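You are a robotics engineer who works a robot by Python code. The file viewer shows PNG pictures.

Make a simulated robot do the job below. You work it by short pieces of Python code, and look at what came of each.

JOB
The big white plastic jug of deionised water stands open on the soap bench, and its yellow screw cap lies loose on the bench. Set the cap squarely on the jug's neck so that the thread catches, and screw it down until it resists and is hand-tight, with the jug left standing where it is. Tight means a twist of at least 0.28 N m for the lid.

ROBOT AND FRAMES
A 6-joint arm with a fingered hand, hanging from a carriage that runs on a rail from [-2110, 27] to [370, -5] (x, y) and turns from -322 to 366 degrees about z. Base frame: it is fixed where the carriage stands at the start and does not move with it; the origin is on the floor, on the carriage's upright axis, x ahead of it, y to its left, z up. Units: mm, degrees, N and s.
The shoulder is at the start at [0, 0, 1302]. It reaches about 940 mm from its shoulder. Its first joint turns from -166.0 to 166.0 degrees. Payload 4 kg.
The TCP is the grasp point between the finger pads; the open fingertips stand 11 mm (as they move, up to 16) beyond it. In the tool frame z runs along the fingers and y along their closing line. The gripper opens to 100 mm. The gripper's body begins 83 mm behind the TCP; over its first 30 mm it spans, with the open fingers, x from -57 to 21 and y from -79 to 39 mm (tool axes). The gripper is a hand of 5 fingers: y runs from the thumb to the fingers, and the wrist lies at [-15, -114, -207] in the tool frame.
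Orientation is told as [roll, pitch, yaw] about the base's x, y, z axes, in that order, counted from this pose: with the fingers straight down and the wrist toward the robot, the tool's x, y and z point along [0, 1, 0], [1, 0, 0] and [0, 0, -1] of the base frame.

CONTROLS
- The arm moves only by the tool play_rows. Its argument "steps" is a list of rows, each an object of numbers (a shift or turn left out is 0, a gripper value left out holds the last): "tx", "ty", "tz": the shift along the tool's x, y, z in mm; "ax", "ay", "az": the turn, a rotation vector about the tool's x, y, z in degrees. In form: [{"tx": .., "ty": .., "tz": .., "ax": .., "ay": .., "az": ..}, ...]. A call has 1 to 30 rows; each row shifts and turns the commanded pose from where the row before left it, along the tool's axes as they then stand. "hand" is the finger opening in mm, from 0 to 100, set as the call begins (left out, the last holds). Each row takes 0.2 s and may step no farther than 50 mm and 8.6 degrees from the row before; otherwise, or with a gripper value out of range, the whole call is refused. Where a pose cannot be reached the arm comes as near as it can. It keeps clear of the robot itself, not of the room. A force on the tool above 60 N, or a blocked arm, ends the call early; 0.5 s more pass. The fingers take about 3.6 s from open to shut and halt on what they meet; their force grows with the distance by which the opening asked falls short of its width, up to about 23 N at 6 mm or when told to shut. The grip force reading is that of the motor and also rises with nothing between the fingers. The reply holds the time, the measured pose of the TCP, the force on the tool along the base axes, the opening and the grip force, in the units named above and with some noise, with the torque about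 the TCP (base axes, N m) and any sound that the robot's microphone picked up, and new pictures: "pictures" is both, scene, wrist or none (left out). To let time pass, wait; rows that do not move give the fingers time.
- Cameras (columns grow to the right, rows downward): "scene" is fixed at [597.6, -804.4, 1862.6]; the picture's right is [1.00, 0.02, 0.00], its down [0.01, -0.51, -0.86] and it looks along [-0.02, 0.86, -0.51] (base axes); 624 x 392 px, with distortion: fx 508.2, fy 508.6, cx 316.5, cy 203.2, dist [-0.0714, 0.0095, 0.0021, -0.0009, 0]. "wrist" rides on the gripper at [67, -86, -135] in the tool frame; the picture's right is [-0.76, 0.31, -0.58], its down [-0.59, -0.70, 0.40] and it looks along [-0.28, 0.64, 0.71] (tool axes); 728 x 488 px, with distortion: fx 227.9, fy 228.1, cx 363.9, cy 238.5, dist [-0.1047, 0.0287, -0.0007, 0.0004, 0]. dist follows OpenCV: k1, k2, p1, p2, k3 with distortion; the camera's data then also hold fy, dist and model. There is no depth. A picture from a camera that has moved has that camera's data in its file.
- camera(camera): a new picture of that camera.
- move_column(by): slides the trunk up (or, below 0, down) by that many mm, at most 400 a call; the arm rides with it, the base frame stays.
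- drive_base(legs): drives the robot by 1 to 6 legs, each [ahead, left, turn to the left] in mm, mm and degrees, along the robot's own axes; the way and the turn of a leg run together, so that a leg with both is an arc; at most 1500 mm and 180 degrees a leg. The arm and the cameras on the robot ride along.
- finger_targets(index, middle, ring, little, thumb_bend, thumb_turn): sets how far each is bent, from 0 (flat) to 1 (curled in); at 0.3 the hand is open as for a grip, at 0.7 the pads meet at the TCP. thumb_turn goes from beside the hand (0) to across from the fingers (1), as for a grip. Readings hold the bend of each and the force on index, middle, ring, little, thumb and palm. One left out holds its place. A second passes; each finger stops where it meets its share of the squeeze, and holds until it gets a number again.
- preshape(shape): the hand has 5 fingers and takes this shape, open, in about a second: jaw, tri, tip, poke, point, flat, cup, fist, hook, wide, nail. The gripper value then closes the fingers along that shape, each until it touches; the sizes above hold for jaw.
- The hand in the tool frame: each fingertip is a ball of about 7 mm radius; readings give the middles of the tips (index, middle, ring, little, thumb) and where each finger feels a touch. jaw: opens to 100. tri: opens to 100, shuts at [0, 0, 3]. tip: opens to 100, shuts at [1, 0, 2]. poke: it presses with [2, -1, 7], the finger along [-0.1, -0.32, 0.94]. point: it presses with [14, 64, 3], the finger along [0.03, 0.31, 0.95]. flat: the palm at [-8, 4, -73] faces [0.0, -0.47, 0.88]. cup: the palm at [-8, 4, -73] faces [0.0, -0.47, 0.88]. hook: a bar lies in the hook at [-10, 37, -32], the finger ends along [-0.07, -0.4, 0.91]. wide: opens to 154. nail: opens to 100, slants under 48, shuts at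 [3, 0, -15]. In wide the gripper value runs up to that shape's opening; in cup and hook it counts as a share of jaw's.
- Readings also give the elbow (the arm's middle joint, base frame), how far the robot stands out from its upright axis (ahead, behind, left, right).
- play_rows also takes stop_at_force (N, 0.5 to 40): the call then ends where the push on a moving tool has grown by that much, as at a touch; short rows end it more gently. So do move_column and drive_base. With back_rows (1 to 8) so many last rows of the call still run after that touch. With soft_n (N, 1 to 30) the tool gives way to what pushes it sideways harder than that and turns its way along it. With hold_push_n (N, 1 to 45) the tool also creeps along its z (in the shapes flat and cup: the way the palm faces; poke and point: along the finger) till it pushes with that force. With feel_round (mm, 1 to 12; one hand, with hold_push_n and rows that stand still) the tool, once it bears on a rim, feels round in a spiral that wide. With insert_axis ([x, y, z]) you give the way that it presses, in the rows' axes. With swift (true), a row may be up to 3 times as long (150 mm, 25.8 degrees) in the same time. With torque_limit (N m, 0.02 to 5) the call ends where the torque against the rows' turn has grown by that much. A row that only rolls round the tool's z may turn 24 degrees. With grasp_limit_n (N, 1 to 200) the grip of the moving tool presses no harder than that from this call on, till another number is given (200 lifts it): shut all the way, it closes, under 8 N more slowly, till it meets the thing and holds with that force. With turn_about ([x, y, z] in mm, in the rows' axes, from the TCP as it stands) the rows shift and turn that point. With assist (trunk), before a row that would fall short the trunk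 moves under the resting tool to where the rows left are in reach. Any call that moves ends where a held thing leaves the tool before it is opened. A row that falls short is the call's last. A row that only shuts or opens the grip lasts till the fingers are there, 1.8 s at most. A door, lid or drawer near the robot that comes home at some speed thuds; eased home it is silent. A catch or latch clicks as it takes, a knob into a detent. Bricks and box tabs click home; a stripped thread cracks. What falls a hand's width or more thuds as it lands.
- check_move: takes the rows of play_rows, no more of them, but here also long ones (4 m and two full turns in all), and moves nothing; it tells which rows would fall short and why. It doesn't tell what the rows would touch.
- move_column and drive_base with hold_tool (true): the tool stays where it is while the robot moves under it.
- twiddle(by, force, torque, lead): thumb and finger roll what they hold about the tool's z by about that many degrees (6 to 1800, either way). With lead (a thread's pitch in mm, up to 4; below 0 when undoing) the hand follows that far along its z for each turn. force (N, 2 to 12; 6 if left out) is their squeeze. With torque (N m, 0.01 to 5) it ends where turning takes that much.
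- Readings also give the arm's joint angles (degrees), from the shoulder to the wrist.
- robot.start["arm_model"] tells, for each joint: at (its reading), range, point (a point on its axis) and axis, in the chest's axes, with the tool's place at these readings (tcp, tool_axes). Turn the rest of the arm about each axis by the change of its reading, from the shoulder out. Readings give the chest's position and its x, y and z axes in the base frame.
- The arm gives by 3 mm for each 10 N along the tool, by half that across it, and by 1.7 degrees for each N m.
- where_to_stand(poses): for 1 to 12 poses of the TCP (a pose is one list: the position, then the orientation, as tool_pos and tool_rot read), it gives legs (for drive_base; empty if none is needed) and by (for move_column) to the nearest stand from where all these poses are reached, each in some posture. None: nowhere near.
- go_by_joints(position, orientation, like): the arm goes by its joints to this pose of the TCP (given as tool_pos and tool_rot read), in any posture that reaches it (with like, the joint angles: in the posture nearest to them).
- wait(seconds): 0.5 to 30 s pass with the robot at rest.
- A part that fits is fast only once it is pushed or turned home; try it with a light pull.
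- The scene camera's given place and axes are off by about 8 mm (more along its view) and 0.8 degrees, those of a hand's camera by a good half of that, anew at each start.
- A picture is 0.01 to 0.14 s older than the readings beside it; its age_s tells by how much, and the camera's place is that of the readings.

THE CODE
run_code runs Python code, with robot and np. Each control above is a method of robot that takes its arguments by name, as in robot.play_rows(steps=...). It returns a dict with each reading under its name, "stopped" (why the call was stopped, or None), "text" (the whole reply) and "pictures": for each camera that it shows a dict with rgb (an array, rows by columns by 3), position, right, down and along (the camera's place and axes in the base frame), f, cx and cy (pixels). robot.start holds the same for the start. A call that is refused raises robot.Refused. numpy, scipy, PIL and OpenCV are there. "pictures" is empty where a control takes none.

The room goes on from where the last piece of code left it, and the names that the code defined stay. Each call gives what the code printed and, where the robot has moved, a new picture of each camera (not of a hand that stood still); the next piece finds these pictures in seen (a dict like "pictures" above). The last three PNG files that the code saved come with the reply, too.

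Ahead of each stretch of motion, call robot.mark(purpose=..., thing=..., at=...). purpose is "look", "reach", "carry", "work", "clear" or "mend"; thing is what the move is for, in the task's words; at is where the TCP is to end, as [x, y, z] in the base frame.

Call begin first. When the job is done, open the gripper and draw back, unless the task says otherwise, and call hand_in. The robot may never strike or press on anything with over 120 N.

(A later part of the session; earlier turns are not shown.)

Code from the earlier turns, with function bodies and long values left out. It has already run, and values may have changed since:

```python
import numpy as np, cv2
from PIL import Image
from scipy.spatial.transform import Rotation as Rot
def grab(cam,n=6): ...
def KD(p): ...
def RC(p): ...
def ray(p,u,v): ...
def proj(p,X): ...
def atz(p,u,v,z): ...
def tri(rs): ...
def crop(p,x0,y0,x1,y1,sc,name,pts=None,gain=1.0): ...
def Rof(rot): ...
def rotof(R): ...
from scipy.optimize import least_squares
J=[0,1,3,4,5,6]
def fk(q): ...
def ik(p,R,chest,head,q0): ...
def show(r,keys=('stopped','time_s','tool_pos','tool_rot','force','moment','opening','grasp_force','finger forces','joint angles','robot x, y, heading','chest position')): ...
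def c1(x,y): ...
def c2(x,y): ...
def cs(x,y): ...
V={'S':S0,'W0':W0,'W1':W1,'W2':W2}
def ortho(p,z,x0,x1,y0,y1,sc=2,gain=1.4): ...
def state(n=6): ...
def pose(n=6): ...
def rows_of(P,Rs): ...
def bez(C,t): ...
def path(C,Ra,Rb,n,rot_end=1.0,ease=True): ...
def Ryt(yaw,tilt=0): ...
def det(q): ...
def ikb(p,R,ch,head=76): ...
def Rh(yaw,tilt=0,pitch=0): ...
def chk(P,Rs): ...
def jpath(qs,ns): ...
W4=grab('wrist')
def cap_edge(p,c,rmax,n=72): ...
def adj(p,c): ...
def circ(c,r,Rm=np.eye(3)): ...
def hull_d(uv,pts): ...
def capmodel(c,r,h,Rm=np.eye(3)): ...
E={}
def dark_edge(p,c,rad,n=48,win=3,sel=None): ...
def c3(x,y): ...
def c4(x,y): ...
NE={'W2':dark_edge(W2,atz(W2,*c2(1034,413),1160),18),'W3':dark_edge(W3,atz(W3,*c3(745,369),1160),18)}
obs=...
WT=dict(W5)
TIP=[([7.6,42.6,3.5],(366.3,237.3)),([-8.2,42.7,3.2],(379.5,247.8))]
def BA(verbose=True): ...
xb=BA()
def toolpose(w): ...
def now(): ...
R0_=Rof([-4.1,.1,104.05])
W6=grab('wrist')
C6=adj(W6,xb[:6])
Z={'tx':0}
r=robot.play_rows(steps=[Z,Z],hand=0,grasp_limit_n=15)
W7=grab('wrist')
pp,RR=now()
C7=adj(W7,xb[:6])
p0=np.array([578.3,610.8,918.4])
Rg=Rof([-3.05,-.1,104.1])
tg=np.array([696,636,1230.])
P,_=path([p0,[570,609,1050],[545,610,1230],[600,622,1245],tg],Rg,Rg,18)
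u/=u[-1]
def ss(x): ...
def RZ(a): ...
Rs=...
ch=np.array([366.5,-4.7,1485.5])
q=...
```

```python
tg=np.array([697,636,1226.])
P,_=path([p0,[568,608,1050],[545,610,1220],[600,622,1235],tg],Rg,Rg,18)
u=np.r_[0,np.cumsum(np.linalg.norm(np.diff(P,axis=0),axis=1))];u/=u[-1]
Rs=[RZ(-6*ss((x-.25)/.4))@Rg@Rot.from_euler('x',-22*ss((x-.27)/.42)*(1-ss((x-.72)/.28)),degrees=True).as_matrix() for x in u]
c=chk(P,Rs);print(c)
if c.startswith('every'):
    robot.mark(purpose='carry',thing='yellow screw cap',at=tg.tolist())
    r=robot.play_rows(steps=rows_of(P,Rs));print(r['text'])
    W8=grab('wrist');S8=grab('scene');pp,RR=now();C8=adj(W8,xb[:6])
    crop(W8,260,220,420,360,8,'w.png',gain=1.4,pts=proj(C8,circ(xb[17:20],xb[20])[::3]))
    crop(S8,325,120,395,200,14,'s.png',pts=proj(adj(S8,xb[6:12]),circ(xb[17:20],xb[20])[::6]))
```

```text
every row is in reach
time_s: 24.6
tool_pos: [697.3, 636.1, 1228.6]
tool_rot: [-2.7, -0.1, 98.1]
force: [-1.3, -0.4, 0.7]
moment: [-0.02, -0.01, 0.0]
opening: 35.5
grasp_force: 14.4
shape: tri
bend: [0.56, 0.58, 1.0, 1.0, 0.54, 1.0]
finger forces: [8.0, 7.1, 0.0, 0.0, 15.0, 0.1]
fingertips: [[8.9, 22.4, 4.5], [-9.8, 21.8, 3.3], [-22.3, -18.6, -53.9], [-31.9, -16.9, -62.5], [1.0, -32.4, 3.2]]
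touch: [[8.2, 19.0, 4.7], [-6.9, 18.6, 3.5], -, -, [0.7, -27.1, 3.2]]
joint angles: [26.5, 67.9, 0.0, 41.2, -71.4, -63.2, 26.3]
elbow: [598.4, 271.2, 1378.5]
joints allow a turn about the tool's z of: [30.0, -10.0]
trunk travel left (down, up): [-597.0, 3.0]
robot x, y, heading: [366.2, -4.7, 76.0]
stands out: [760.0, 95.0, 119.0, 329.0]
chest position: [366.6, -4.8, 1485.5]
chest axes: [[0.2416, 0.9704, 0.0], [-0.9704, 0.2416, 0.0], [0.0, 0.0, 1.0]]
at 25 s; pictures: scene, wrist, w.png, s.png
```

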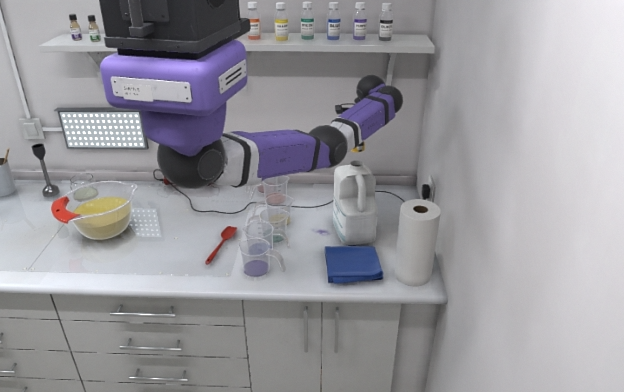

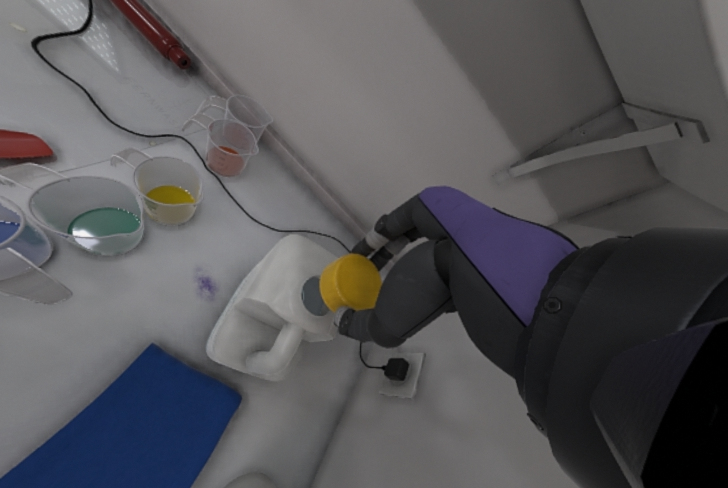

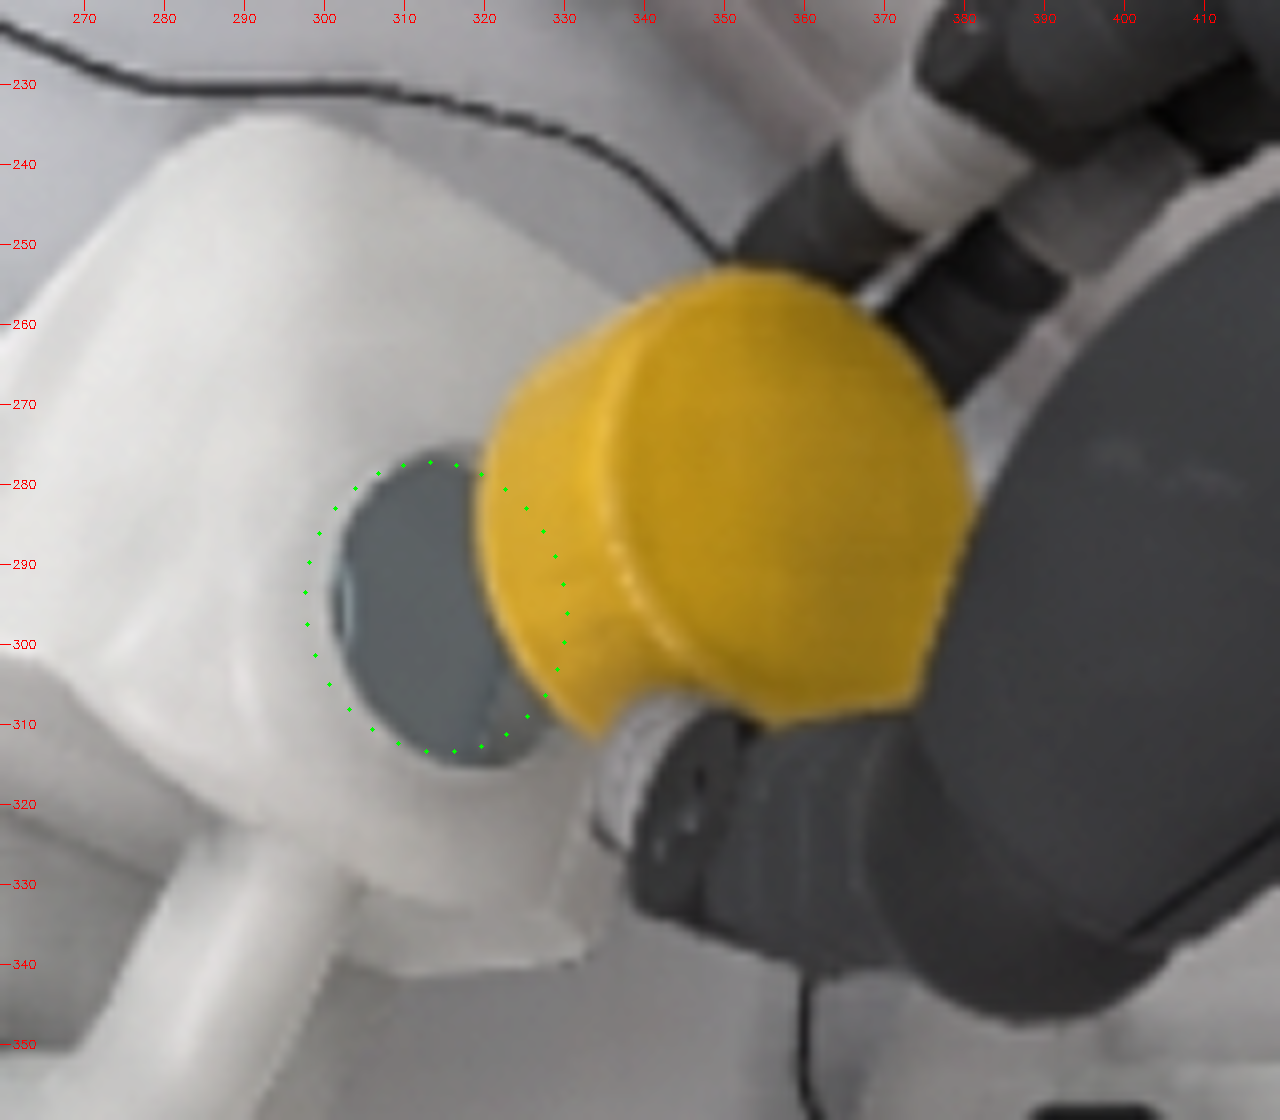

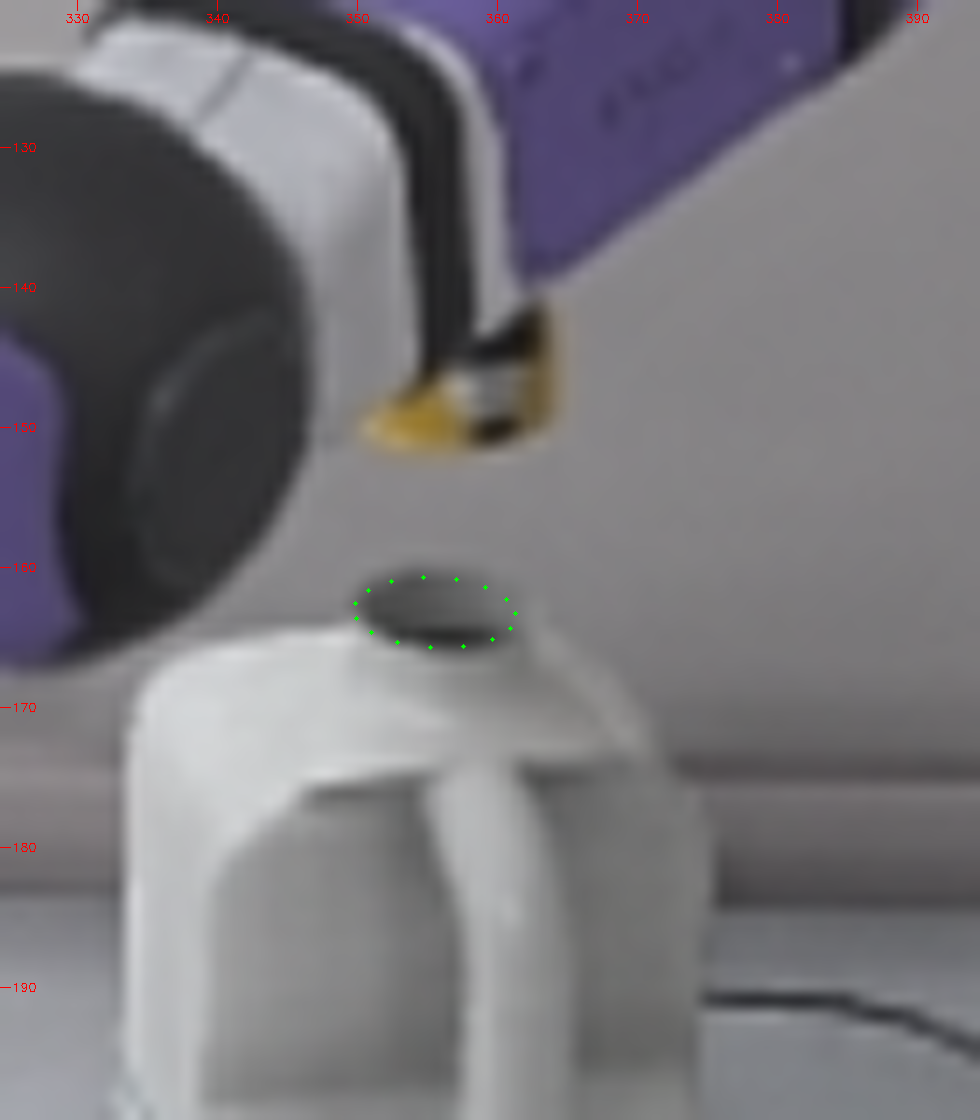

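```python
W8b=grab('wrist',10);print(W8['position'],W8b['position'],now()[0],rotof(now()[1]));W8=W8b;S8=grab('scene',10)
V.update(W6=W6,W8=W8)
e=cap_edge(W6,(352,280),50);E['W6']=e[~((e[:,0]>368)&(e[:,1]>275))]
e=dark_edge(W8,atz(W8,318,295,1160),19,n=60);NE['W8']=e[(e[:,0]<317)|((e[:,1]>310)&(e[:,0]<326))]
for n,c in(('W2',c2(1034,413)),('W3',c3(745,369))):NE[n]=dark_edge(V[n],atz(V[n],*c,1160),18.5)
obs['clothBL']['W8']=(152.5,344)
ims=[]
for n in NE:
    c=NE[n].mean(0).astype(int);crop(V[n],c[0]-30,c[1]-30,c[0]+30,c[1]+30,10,'t.png',pts=NE[n],gain=1.5);ims.append(np.array(Image.open('t.png')))
Image.fromarray(np.hstack(ims)).save('t.png')
crop(W4,350,310,430,400,10,'w4.png',gain=1.4)
crop(W8,110,300,290,440,7,'w8.png',gain=1.6)
```

```text
[ 637.5  540.5 1356.2] [ 637.5  540.5 1356.2] [ 698.2  636.4 1225.2] [-2.9 -0.1 98.1]
at 25 s; pictures: t.png, w4.png, w8.png
```

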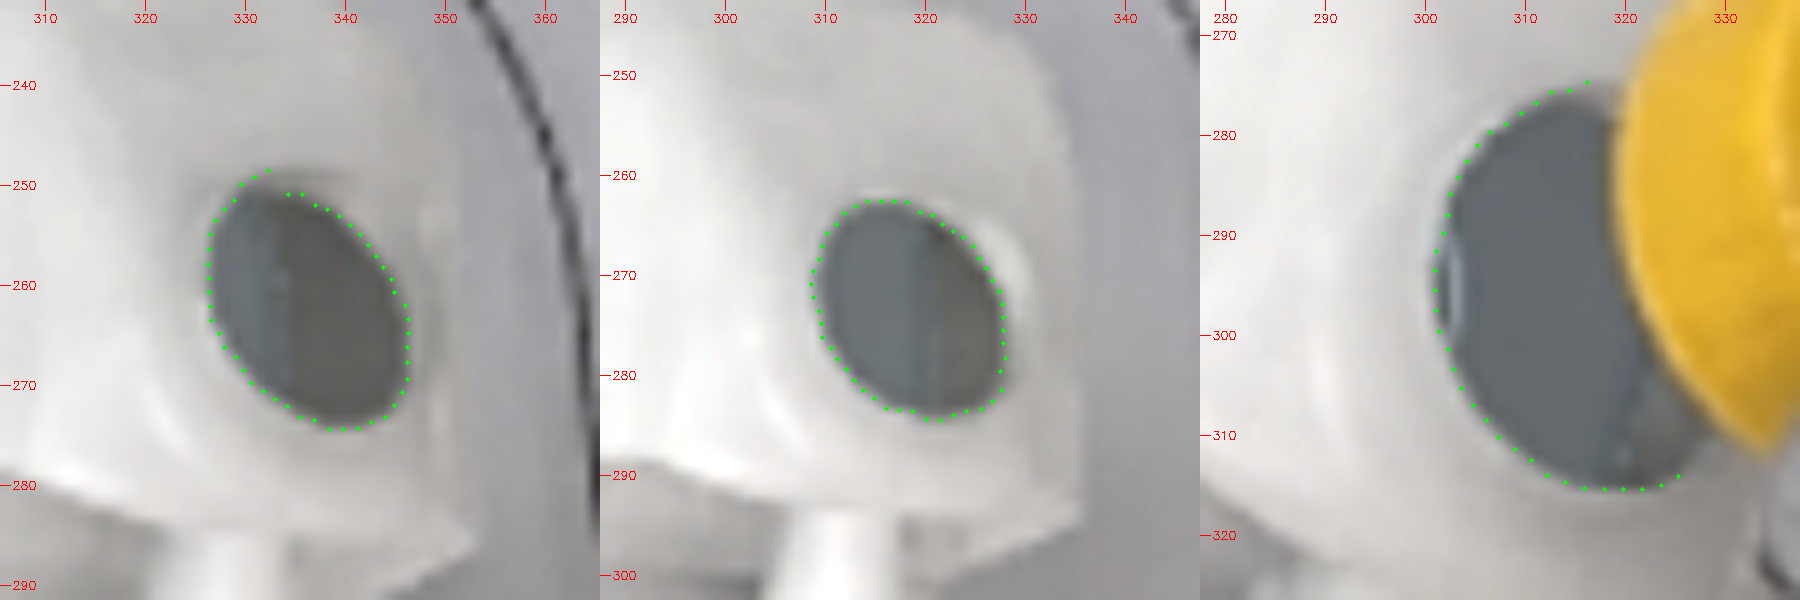

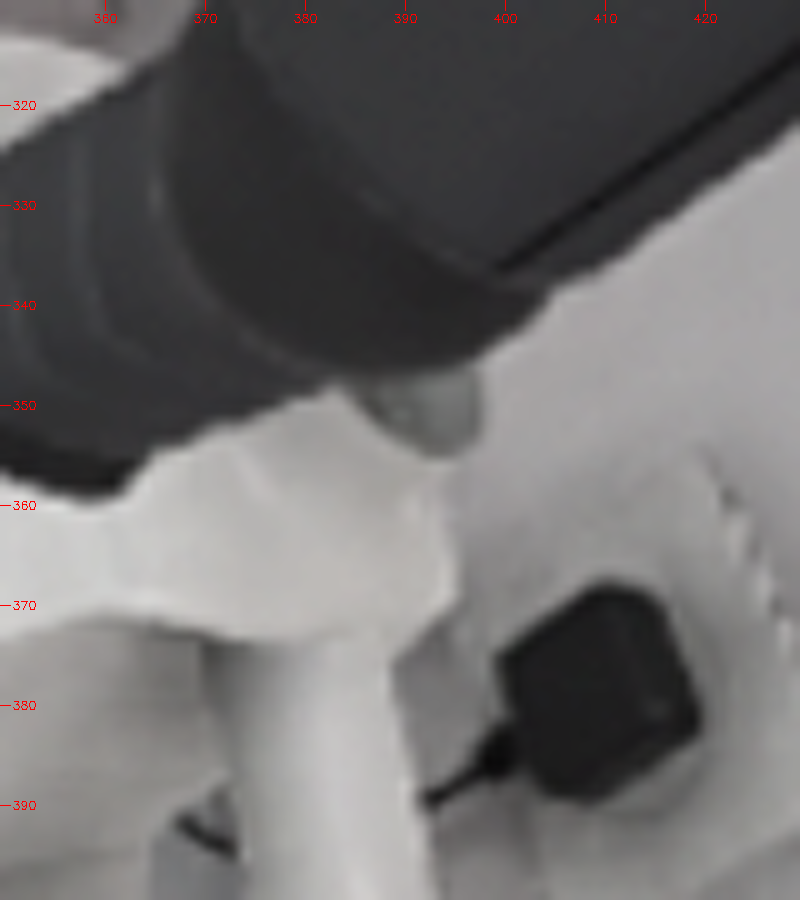

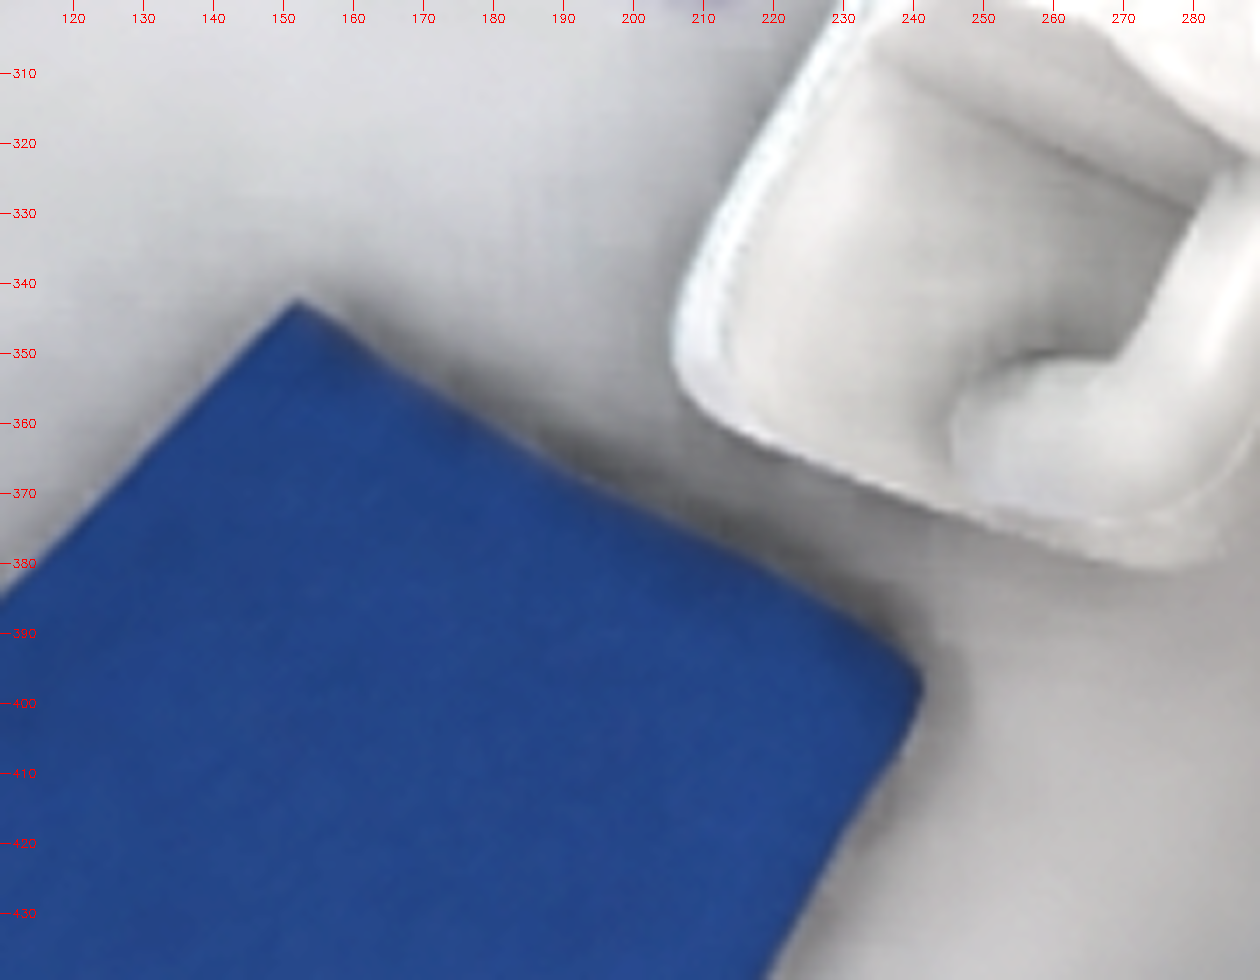

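```python
obs['clothBL']['W8']=(152,342.2)
NE['W2']=NE['W2'][NE['W2'][:,1]>250.5]
e=NE['W8'];NE['W8']=e[e[:,0]<323]
NT={'W4':np.array([(384.2,348.6),(386.5,351.3),(389.5,353.8),(393.5,355.2),(396.6,353.5),(397.7,350),(397.3,346.5)]),'W8':NE.pop('W8')}
TIP+= [([8.5,38.4,4.2],(364,240.8)),([-8.4,39.2,4.2],(378.3,251))]
def BA(verbose=True):
    names=sorted(set(E)|set(NE)|set(NT)|{n for o in obs.values() for n in o});wn=[n for n in names if n!='S']
    X0=[tri([ray(V[n],*uv) for n,uv in o.items()])[0] for o in obs.values()]
    N=22
    x0=np.r_[np.zeros(12),577,614,922,23,21,694,633,1160,19,10,np.zeros(6*len(wn)),np.ravel(X0)]
    def cams(x):
        C={'S':adj(V['S'],x[6:12])}
        for i,n in enumerate(wn):C[n]=adj(V[n],x[:6]+x[N+6*i:N+6+6*i])
        return C
    def f(x,pr=False):
        C=cams(x);o=[x[:3]/.4,x[3:6]/[3,3,6],x[6:9]/.6,x[9:12]/[6,6,12]]
        o.append((x[N:N+6*len(wn)].reshape(-1,6)/[.08,.08,.08,.6,.6,.6]).ravel())
        m=capmodel(x[12:15],x[15],x[16])
        for n,e in E.items():
            d=hull_d(proj(C[n],m),e);o.append(d/1.0)
            if pr:print('cap',n,d.mean().round(2),d.std().round(2))
        for n,e in NE.items():
            d=np.maximum(hull_d(proj(C[n],circ(x[17:20],x[20])),e),hull_d(proj(C[n],circ(x[17:20]-[0,0,x[21]],x[20])),e));o.append(d/.8)
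            if pr:print('neck',n,d.mean().round(2),d.std().round(2))
        for n,e in NT.items():
            d=hull_d(proj(C[n],circ(x[17:20],x[20])),e);o.append(d/.6)
            if pr:print('rim',n,d.mean().round(2),d.std().round(2))
        o.append((proj(C['S'],x[17:20])[0]-cs(886,164))/.4)
        Xs=x[N+6*len(wn):].reshape(-1,3)
        for X,(k,ob) in zip(Xs,obs.items()):
            d=np.array([proj(C[n],X)[0]-uv for n,uv in ob.items()]);o.append(d.ravel()/.7)
            if pr:print(k,X,np.abs(d).max().round(2))
        for a,b in TIP:o.append((proj(adj(WT,x[:6]),a)[0]-b)/1.5)
        return np.concatenate(o)
    s_=least_squares(f,x0,loss='soft_l1',f_scale=1.5);x=s_.x;f(x,verbose)
    sd=np.sqrt(np.diag(np.linalg.inv(s_.jac.T@s_.jac)))
    with np.printoptions(precision=2):
        print('wrist',x[:6],sd[:6]);print('scene',x[6:12]);print('cap',x[12:17],sd[12:17]);print('neck',x[17:22],sd[17:22])
    return x,cams(x)
xb,CC=BA()
ims=[]
for n in('W1','W2','W3','W4','W8','S'):
    uv=proj(CC[n],circ(xb[17:20],xb[20]));c=uv.mean(0).astype(int);crop(V[n],c[0]-28,c[1]-28,c[0]+28,c[1]+28,10,'t.png',pts=uv[::4],gain=1.4);ims.append(np.array(Image.open('t.png')))
Image.fromarray(np.vstack([np.hstack(ims[:3]),np.hstack(ims[3:])])).save('t.png')
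CT=adj(WT,xb[:6])
def inhand(w,touch=None):
    e=cap_edge(w,(350,283),50,n=120);e=e[~((e[:,0]>331)&(e[:,1]>279))]
    def f(x):
        Rm=Rot.from_euler('xy',x[3:5],degrees=True).as_matrix()@np.diag([1,-1,-1.])
        o=[hull_d(proj(CT,capmodel(x[:3],xb[15],xb[16],Rm)),e)/.5,(x[3:5]-[0,3])/5]
        if touch is not None:
            o.append((np.linalg.norm(((np.array(touch)-x[:3])@Rm)[:,:2],axis=1)-xb[15]-.5)/.7)
        return np.concatenate(o)
    s_=least_squares(f,[0,-3,-5,0,3.],loss='soft_l1');return s_.x,np.sqrt(np.diag(np.linalg.inv(s_.jac.T@s_.jac))),e
T8=[[8.2,19,4.7],[-6.9,18.6,3.5],[.7,-27.1,3.2]]
print(inhand(W6)[:2]);print(inhand(W7)[:2]);print(inhand(W8)[:2]);print(inhand(W7,T8)[:2]);print(inhand(W8,T8)[:2])
```

```text
cap S -0.16 0.12
cap W1 -0.12 0.18
cap W2 -0.17 0.18
cap W3 -0.18 0.23
cap W4 0.23 0.19
cap W5 0.05 0.19
cap W6 0.03 0.17
neck W2 0.04 0.23
neck W3 0.08 0.3
rim W4 -0.16 0.23
rim W8 -0.04 0.22
roll [ 866.2  407.8 1128. ] 0.44
clothBL [601.  522.6 910.2] 1.56
clothFR [767.7 377.8 939.2] 0.43
clothFL [610.  366.2 919.9] 1.29
clothFL2 [629.1 347.2 910.8] 0.7
jugcorner [ 647.2  603.6 1045.5] 0.57
wrist [-0.27  0.18  0.07  1.56 -0.68 -9.55] [0.17 0.14 0.17 0.84 0.94 1.96]
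scene [-0.19  0.14 -0.13 -1.35  3.35 -1.76]
cap [577.57 611.8  922.22  22.6   22.52] [0.99 1.72 1.94 0.15 0.76]
neck [ 697.31  636.95 1156.07   20.67   11.23] [1.09 1.34 1.43 0.28 1.03]
(array([ 0.9,  2.5, -2.7, -1.7,  2.7]), array([0.3, 0.6, 1.8, 2.8, 1.7]))
(array([ 2.4, -4.3, -5.6,  0.3,  4. ]), array([0.3, 0.5, 1.3, 2.4, 1.4]))
(array([ 3. , -4.9, -6.4,  0.6,  3.5]), array([0.3, 0.4, 1.5, 3. , 1.7]))
(array([ 2.3, -3.9, -4.6, -0.9,  3.2]), array([0.2, 0.4, 1. , 2.1, 1.2]))
(array([ 2.9, -4.4, -4.3, -2.6,  1.6]), array([0.3, 0.4, 1.2, 3.1, 1.7]))
at 25 s; pictures: t.png
```

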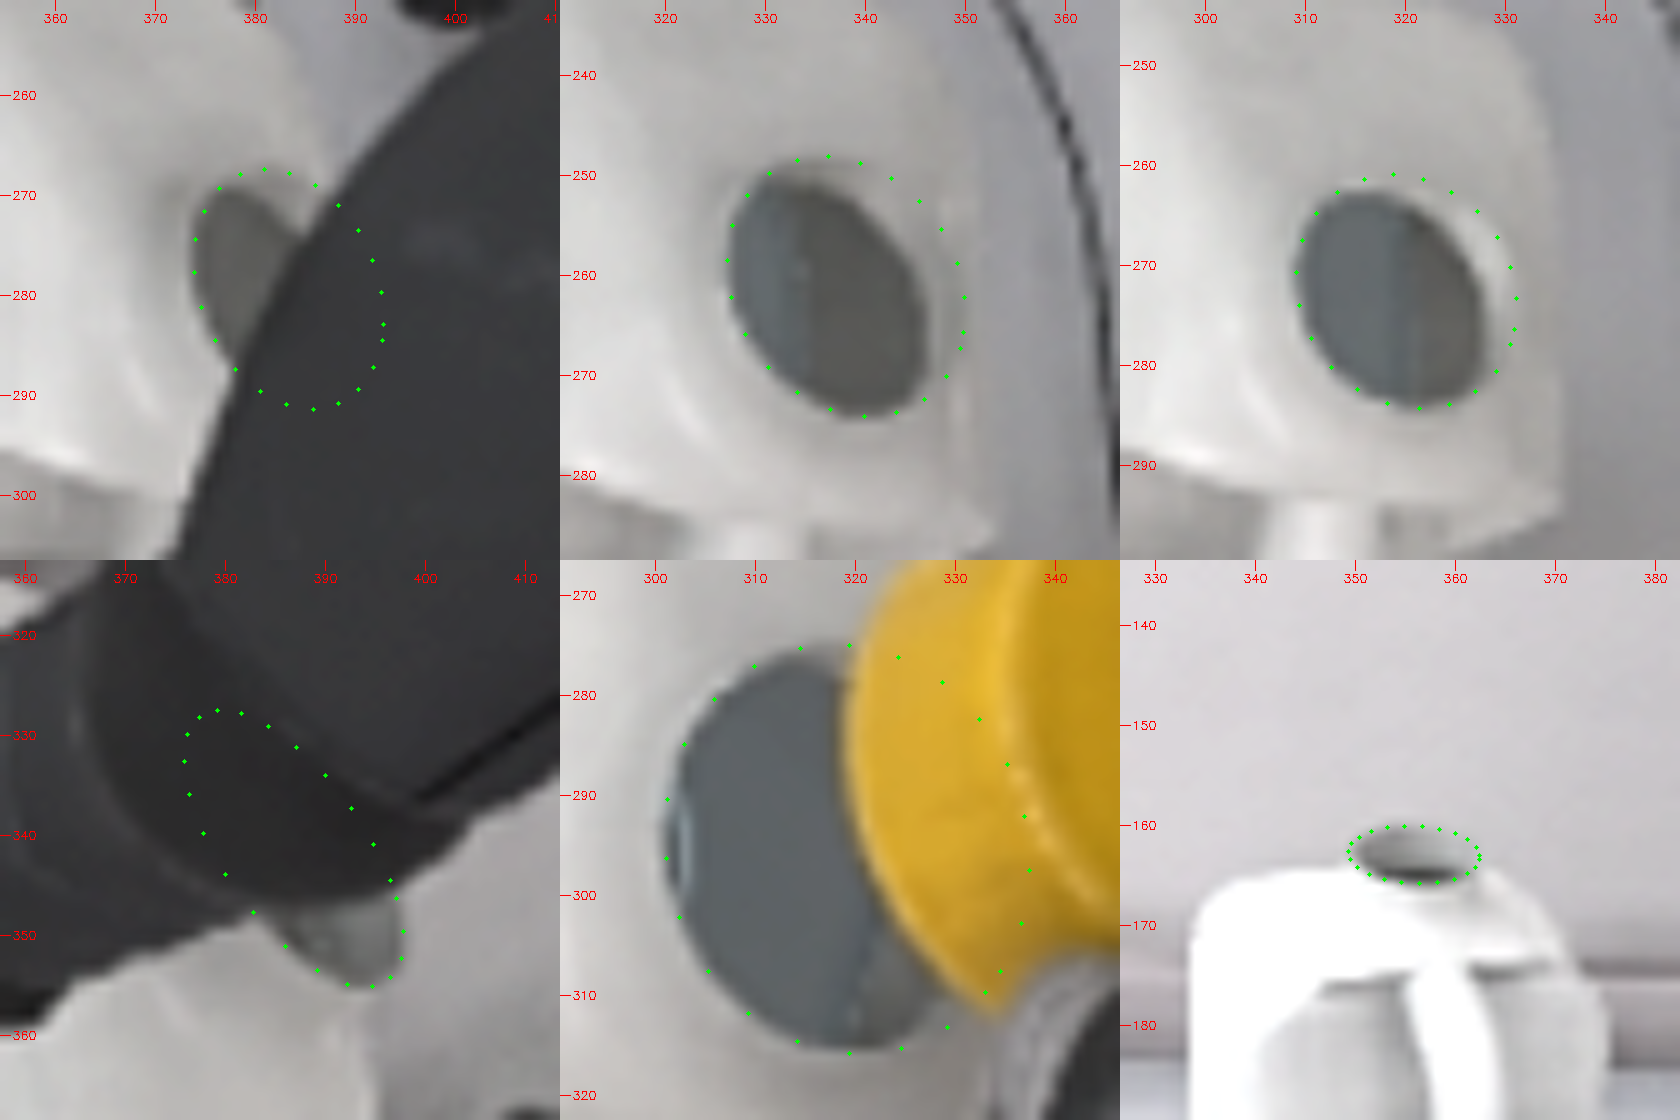

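```python
NK=xb[17:20].copy()
nc=RC(CC['W8']).T@(NK-CC['W8']['position']);nt=RC(CT)@nc+CT['position']
pp,RR=now();print('neck in tool',nt,'neck by tool pose',pp+RR@nt)
DN=Rg.T@np.array([0,0,-1.]);CB=np.array([2.6,-4.4,-4.8])+22.5*DN;print(DN*100,CB)
Rt=RZ(-3)@Rg
tg=pp+RR@nt+[0,0,12]-Rt@CB;print(tg)
robot.mark(purpose='carry',thing='yellow screw cap',at=(tg-[0,0,20]).tolist())
P,Rs=path([pp,tg+[0,0,15],tg],RR,Rt,5)
r=robot.play_rows(steps=rows_of(P,Rs));show(r)
W9=grab('wrist',10);S9=grab('scene',10);pp,RR=now();C9=adj(W9,xb[:6]);print(pp,rotof(RR),'cap bottom',pp+RR@CB)
crop(W9,280,230,400,350,10,'w.png',gain=1.4,pts=proj(C9,circ(NK,xb[20])[::3]))
crop(S9,325,120,395,200,14,'s.png',pts=proj(adj(S9,xb[6:12]),np.r_[circ(NK,xb[20])[::6],circ(pp+RR@CB,22.6)[::6]]))
```

```text
neck in tool [ 3.1  1.  68.7] neck by tool pose [ 698.4  637.5 1156.5]
[ 5.3 -0.2 99.9] [ 3.8 -4.4 17.7]
[ 700.3  642.4 1186.3]
{'stopped': None, 'time_s': 26.1, 'tool_pos': [702.3, 643.1, 1187.8], 'tool_rot': [-2.9, 0.1, 100.6], 'force': [0.1, 1.2, 0.0], 'moment': [0.0, 0.03, -0.01], 'opening': 35.8, 'grasp_force': 14.7, 'finger forces': [8.8, 6.7, 0.0, 0.1, 15.1, 0.0], 'joint angles': [26.2, 66.4, 0.0, 36.2, -62.7, -60.2, 13.8], 'robot x, y, heading': [366.2, -4.7, 76.0], 'chest position': [366.7, -4.7, 1485.6]}
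[ 701.8  642.3 1187. ] [ -2.9  -0.1 100.7] cap bottom [ 699.8  637.4 1169.1]
at 26 s; pictures: scene, wrist, w.png, s.png
```

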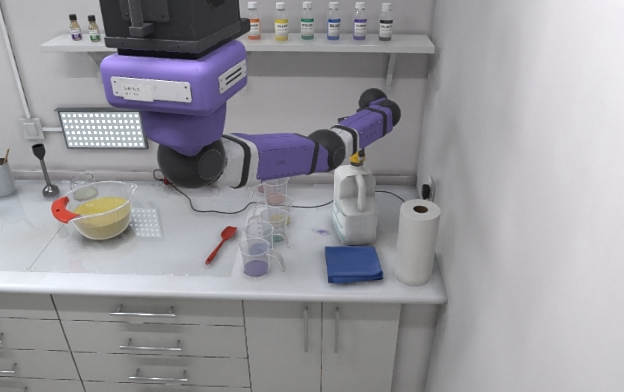

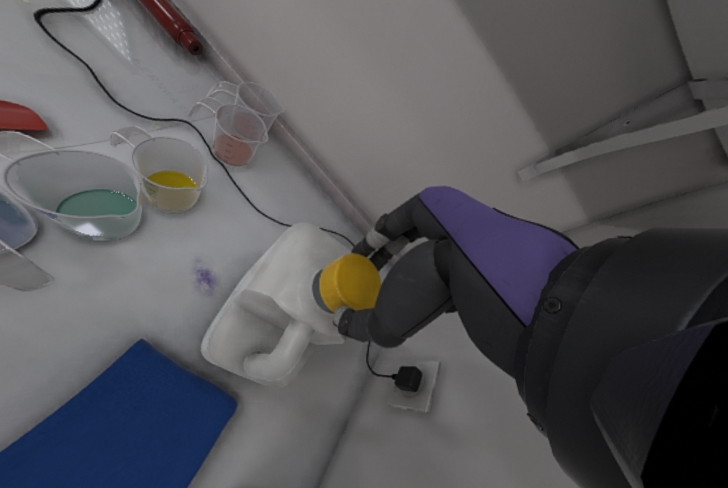

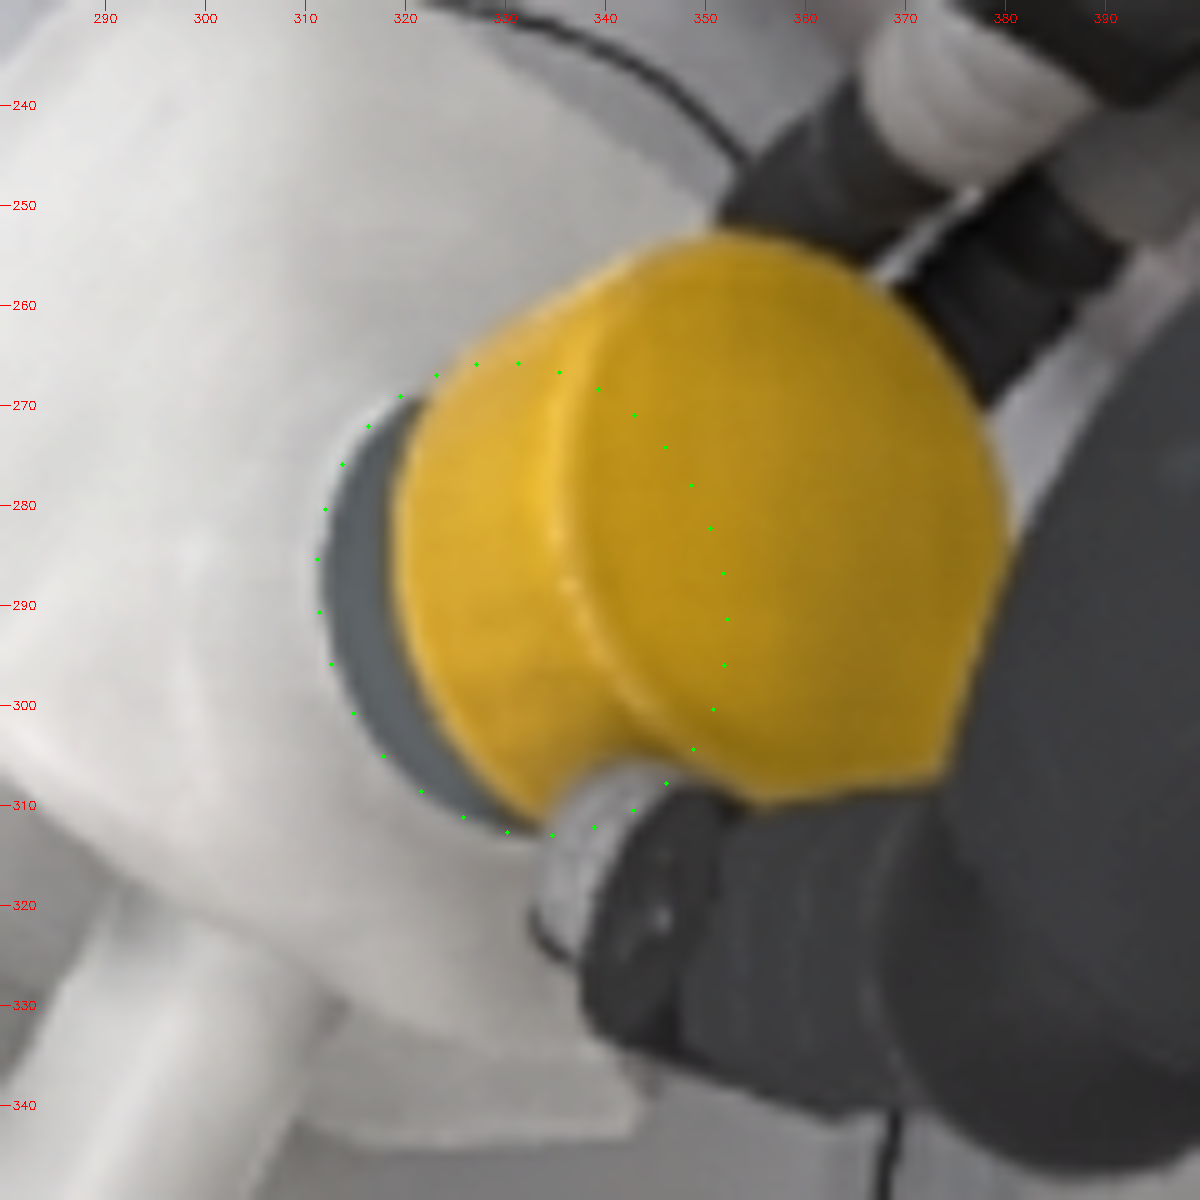

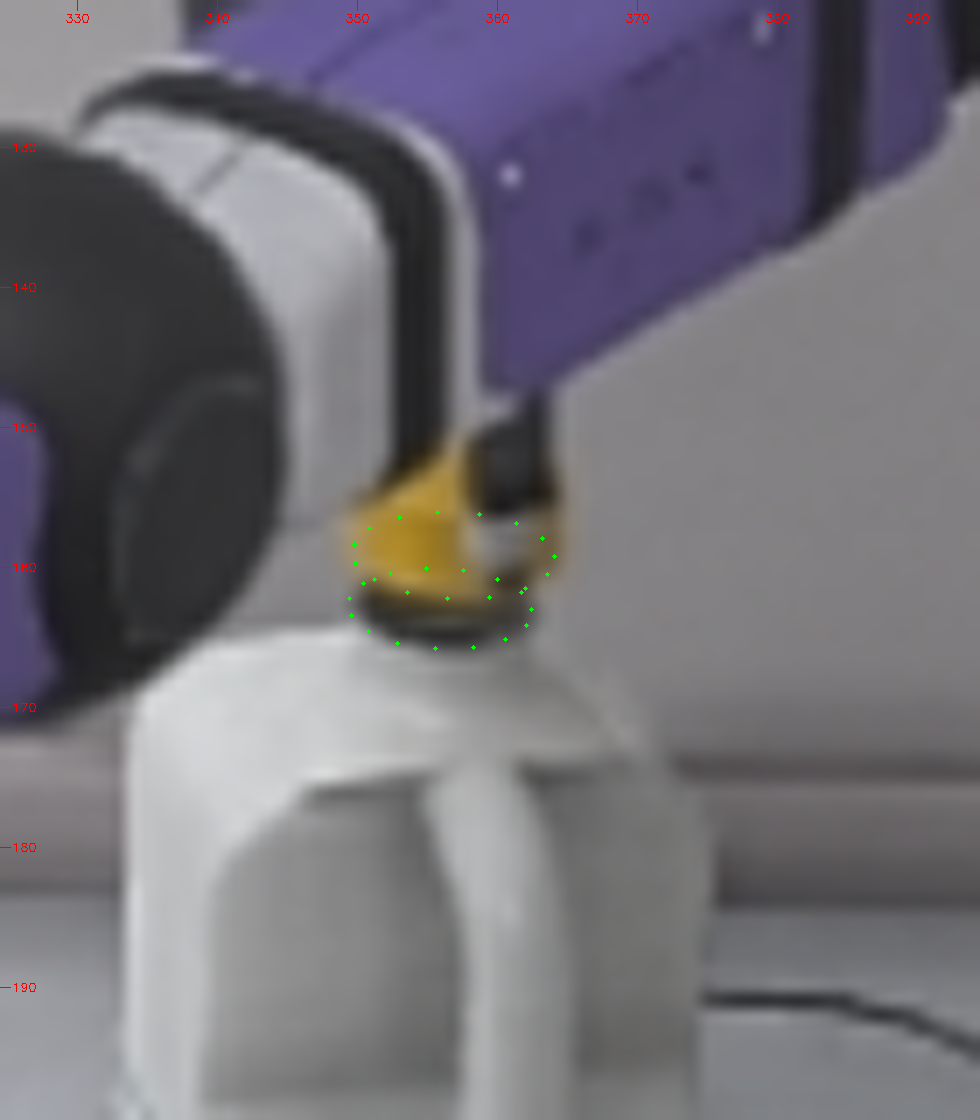

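```python
P=[pp,pp+[-1.6,-.1,-4],pp+[-2.1,-.2,-8]]+[pp+[-2.1,-.2,-8-2*i] for i in range(1,13)]
r=robot.play_rows(steps=rows_of(P,[RR]*len(P)),stop_at_force=5);print(r['text'])
def look(tag=''):
    global pp,RR
    w=grab('wrist',6);s_=grab('scene',8);pp,RR=toolpose(w);Cw=adj(w,xb[:6]);print(pp,rotof(RR),'cap bottom',pp+RR@CB)
    crop(w,280,230,400,350,8,'w.png',gain=1.4,pts=proj(Cw,circ(NK,xb[20])[::3]))
    crop(s_,325,130,395,200,960/70,'s.png',pts=proj(adj(s_,xb[6:12]),circ(NK,xb[20])[::6]))
    a=np.array(Image.open('w.png'));b=np.array(Image.open('s.png'))[:960]
    import os;os.remove('w.png');os.remove('s.png')
    Image.fromarray(np.hstack([a,b])).save('l.png')
    return w,s_
W10,S10=look();print(inhand(W10)[0])
```

```text
time_s: 28.5
tool_pos: [699.0, 642.3, 1170.3]
tool_rot: [-2.9, 0.2, 100.6]
force: [0.3, -1.2, 0.2]
moment: [-0.04, 0.01, 0.01]
opening: 35.8
grasp_force: 14.6
shape: tri
bend: [0.57, 0.58, 1.0, 1.0, 0.54, 1.0]
finger forces: [8.6, 6.9, 0.0, 0.0, 15.8, 0.0]
fingertips: [[8.9, 22.4, 4.5], [-8.1, 21.5, 4.8], [-22.8, -19.9, -55.1], [-31.9, -16.9, -62.5], [1.4, -31.9, 3.1]]
touch: [[7.5, 19.1, 3.3], [-6.3, 18.1, 3.9], -, -, [0.7, -28.0, 2.9]]
joint angles: [25.9, 64.5, 0.0, 37.0, -60.7, -59.8, 11.8]
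elbow: [591.0, 266.0, 1357.5]
joints allow a turn about the tool's z of: [30.0, -10.0]
trunk travel left (down, up): [-597.0, 3.0]
robot x, y, heading: [366.2, -4.7, 76.0]
stands out: [766.0, 95.0, 119.0, 319.0]
chest position: [366.6, -4.8, 1485.5]
chest axes: [[0.2416, 0.9704, 0.0], [-0.9704, 0.2416, 0.0], [0.0, 0.0, 1.0]]
stopped in row 9: the force on the tool changed by as much as was asked; the commanded pose now lies on the row's line, as far along as the tool got
[ 699.8  641.5 1169.3] [ -3.    0.  100.7] cap bottom [ 697.8  636.6 1151.4]
[ 3.2 -5.6 -6.8 -0.2  4.6]
at 28 s; pictures: scene, wrist, l.png
```

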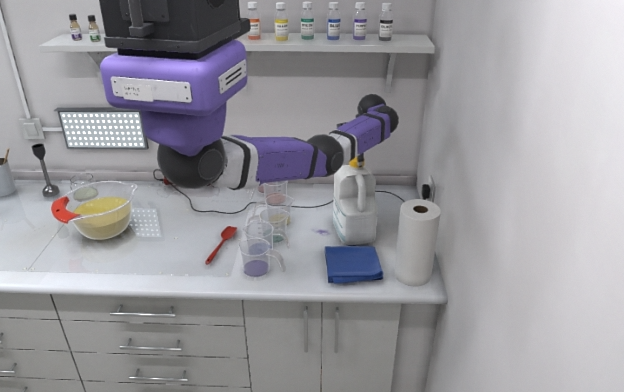

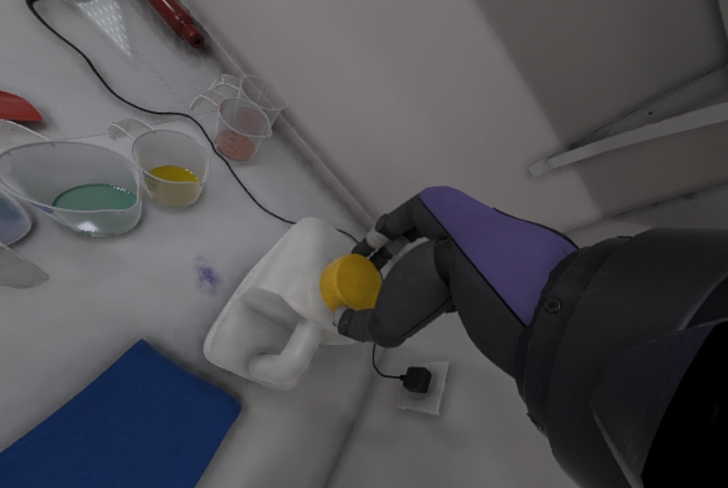

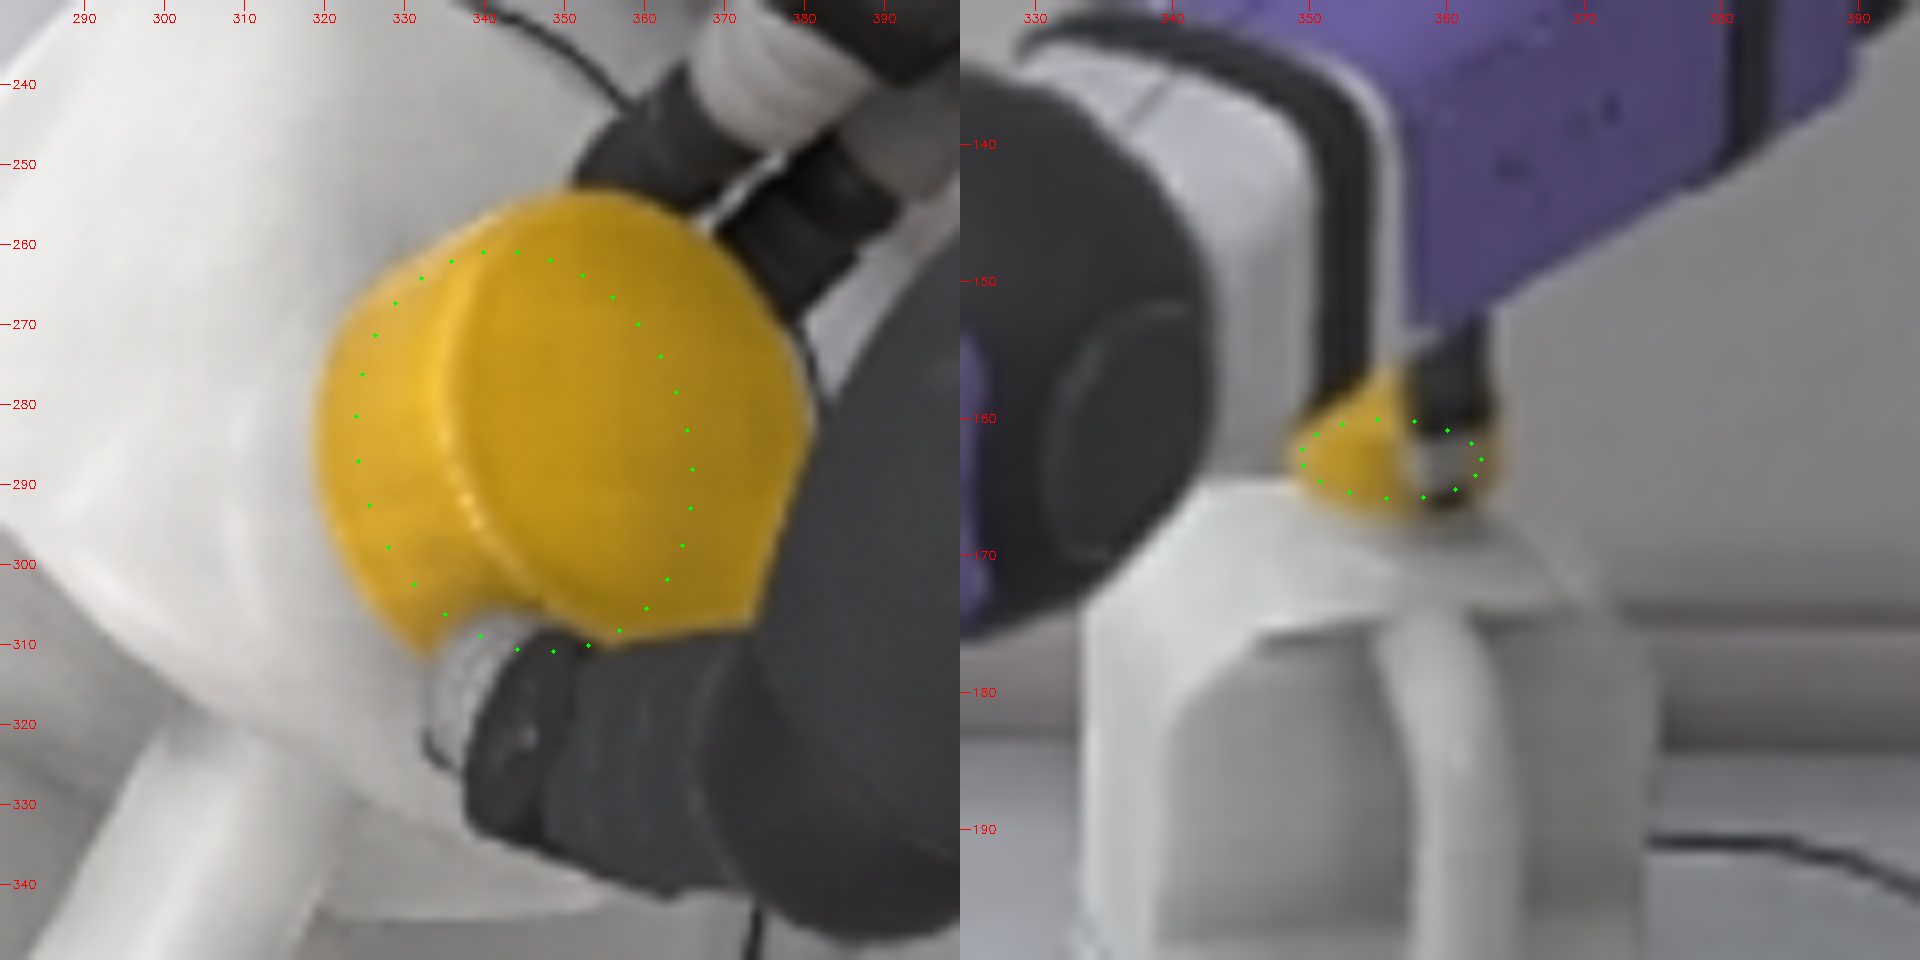

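```python
robot.mark(purpose='work',thing='yellow screw cap',at=[699.5,642,1167])
r=robot.play_rows(steps=[Z]*4,hold_push_n=7,insert_axis=DN.tolist());print(r['text'])
W11,S11=look();print(inhand(W11)[0])
```

```text
time_s: 29.6
tool_pos: [698.8, 642.4, 1169.9]
tool_rot: [-3.1, 0.0, 100.7]
force: [1.3, -0.7, 5.8]
mean force: [0.47, -1.96, 5.59]
moment: [-0.04, -0.02, -0.03]
opening: 36.1
grasp_force: 15.3
shape: tri
bend: [0.57, 0.58, 1.0, 1.0, 0.54, 1.0]
finger forces: [8.8, 7.7, 0.1, 0.0, 16.1, 0.0]
fingertips: [[8.9, 22.4, 4.5], [-8.1, 21.5, 4.8], [-22.8, -19.9, -55.1], [-31.9, -16.9, -62.5], [0.1, -32.3, 3.0]]
touch: [[8.1, 19.9, 3.9], [-7.8, 16.8, 3.5], -, -, [0.8, -26.5, 3.5]]
joint angles: [25.9, 64.1, 0.0, 37.5, -60.7, -59.9, 11.9]
elbow: [593.1, 266.2, 1356.1]
joints allow a turn about the tool's z of: [30.0, -10.0]
trunk travel left (down, up): [-597.0, 3.0]
robot x, y, heading: [366.2, -4.7, 76.0]
stands out: [766.0, 95.0, 119.0, 319.0]
chest position: [366.8, -4.6, 1485.6]
chest axes: [[0.2417, 0.9704, 0.0004], [-0.9704, 0.2417, -0.0002], [-0.0003, -0.0003, 1.0]]
[ 698.2  643.6 1168.7] [ -3.    0.  100.6] cap bottom [ 696.2  638.7 1150.9]
[ 2.9 -5.6 -6.8 -0.2  4.4]
at 30 s; pictures: scene, wrist, l.png
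```

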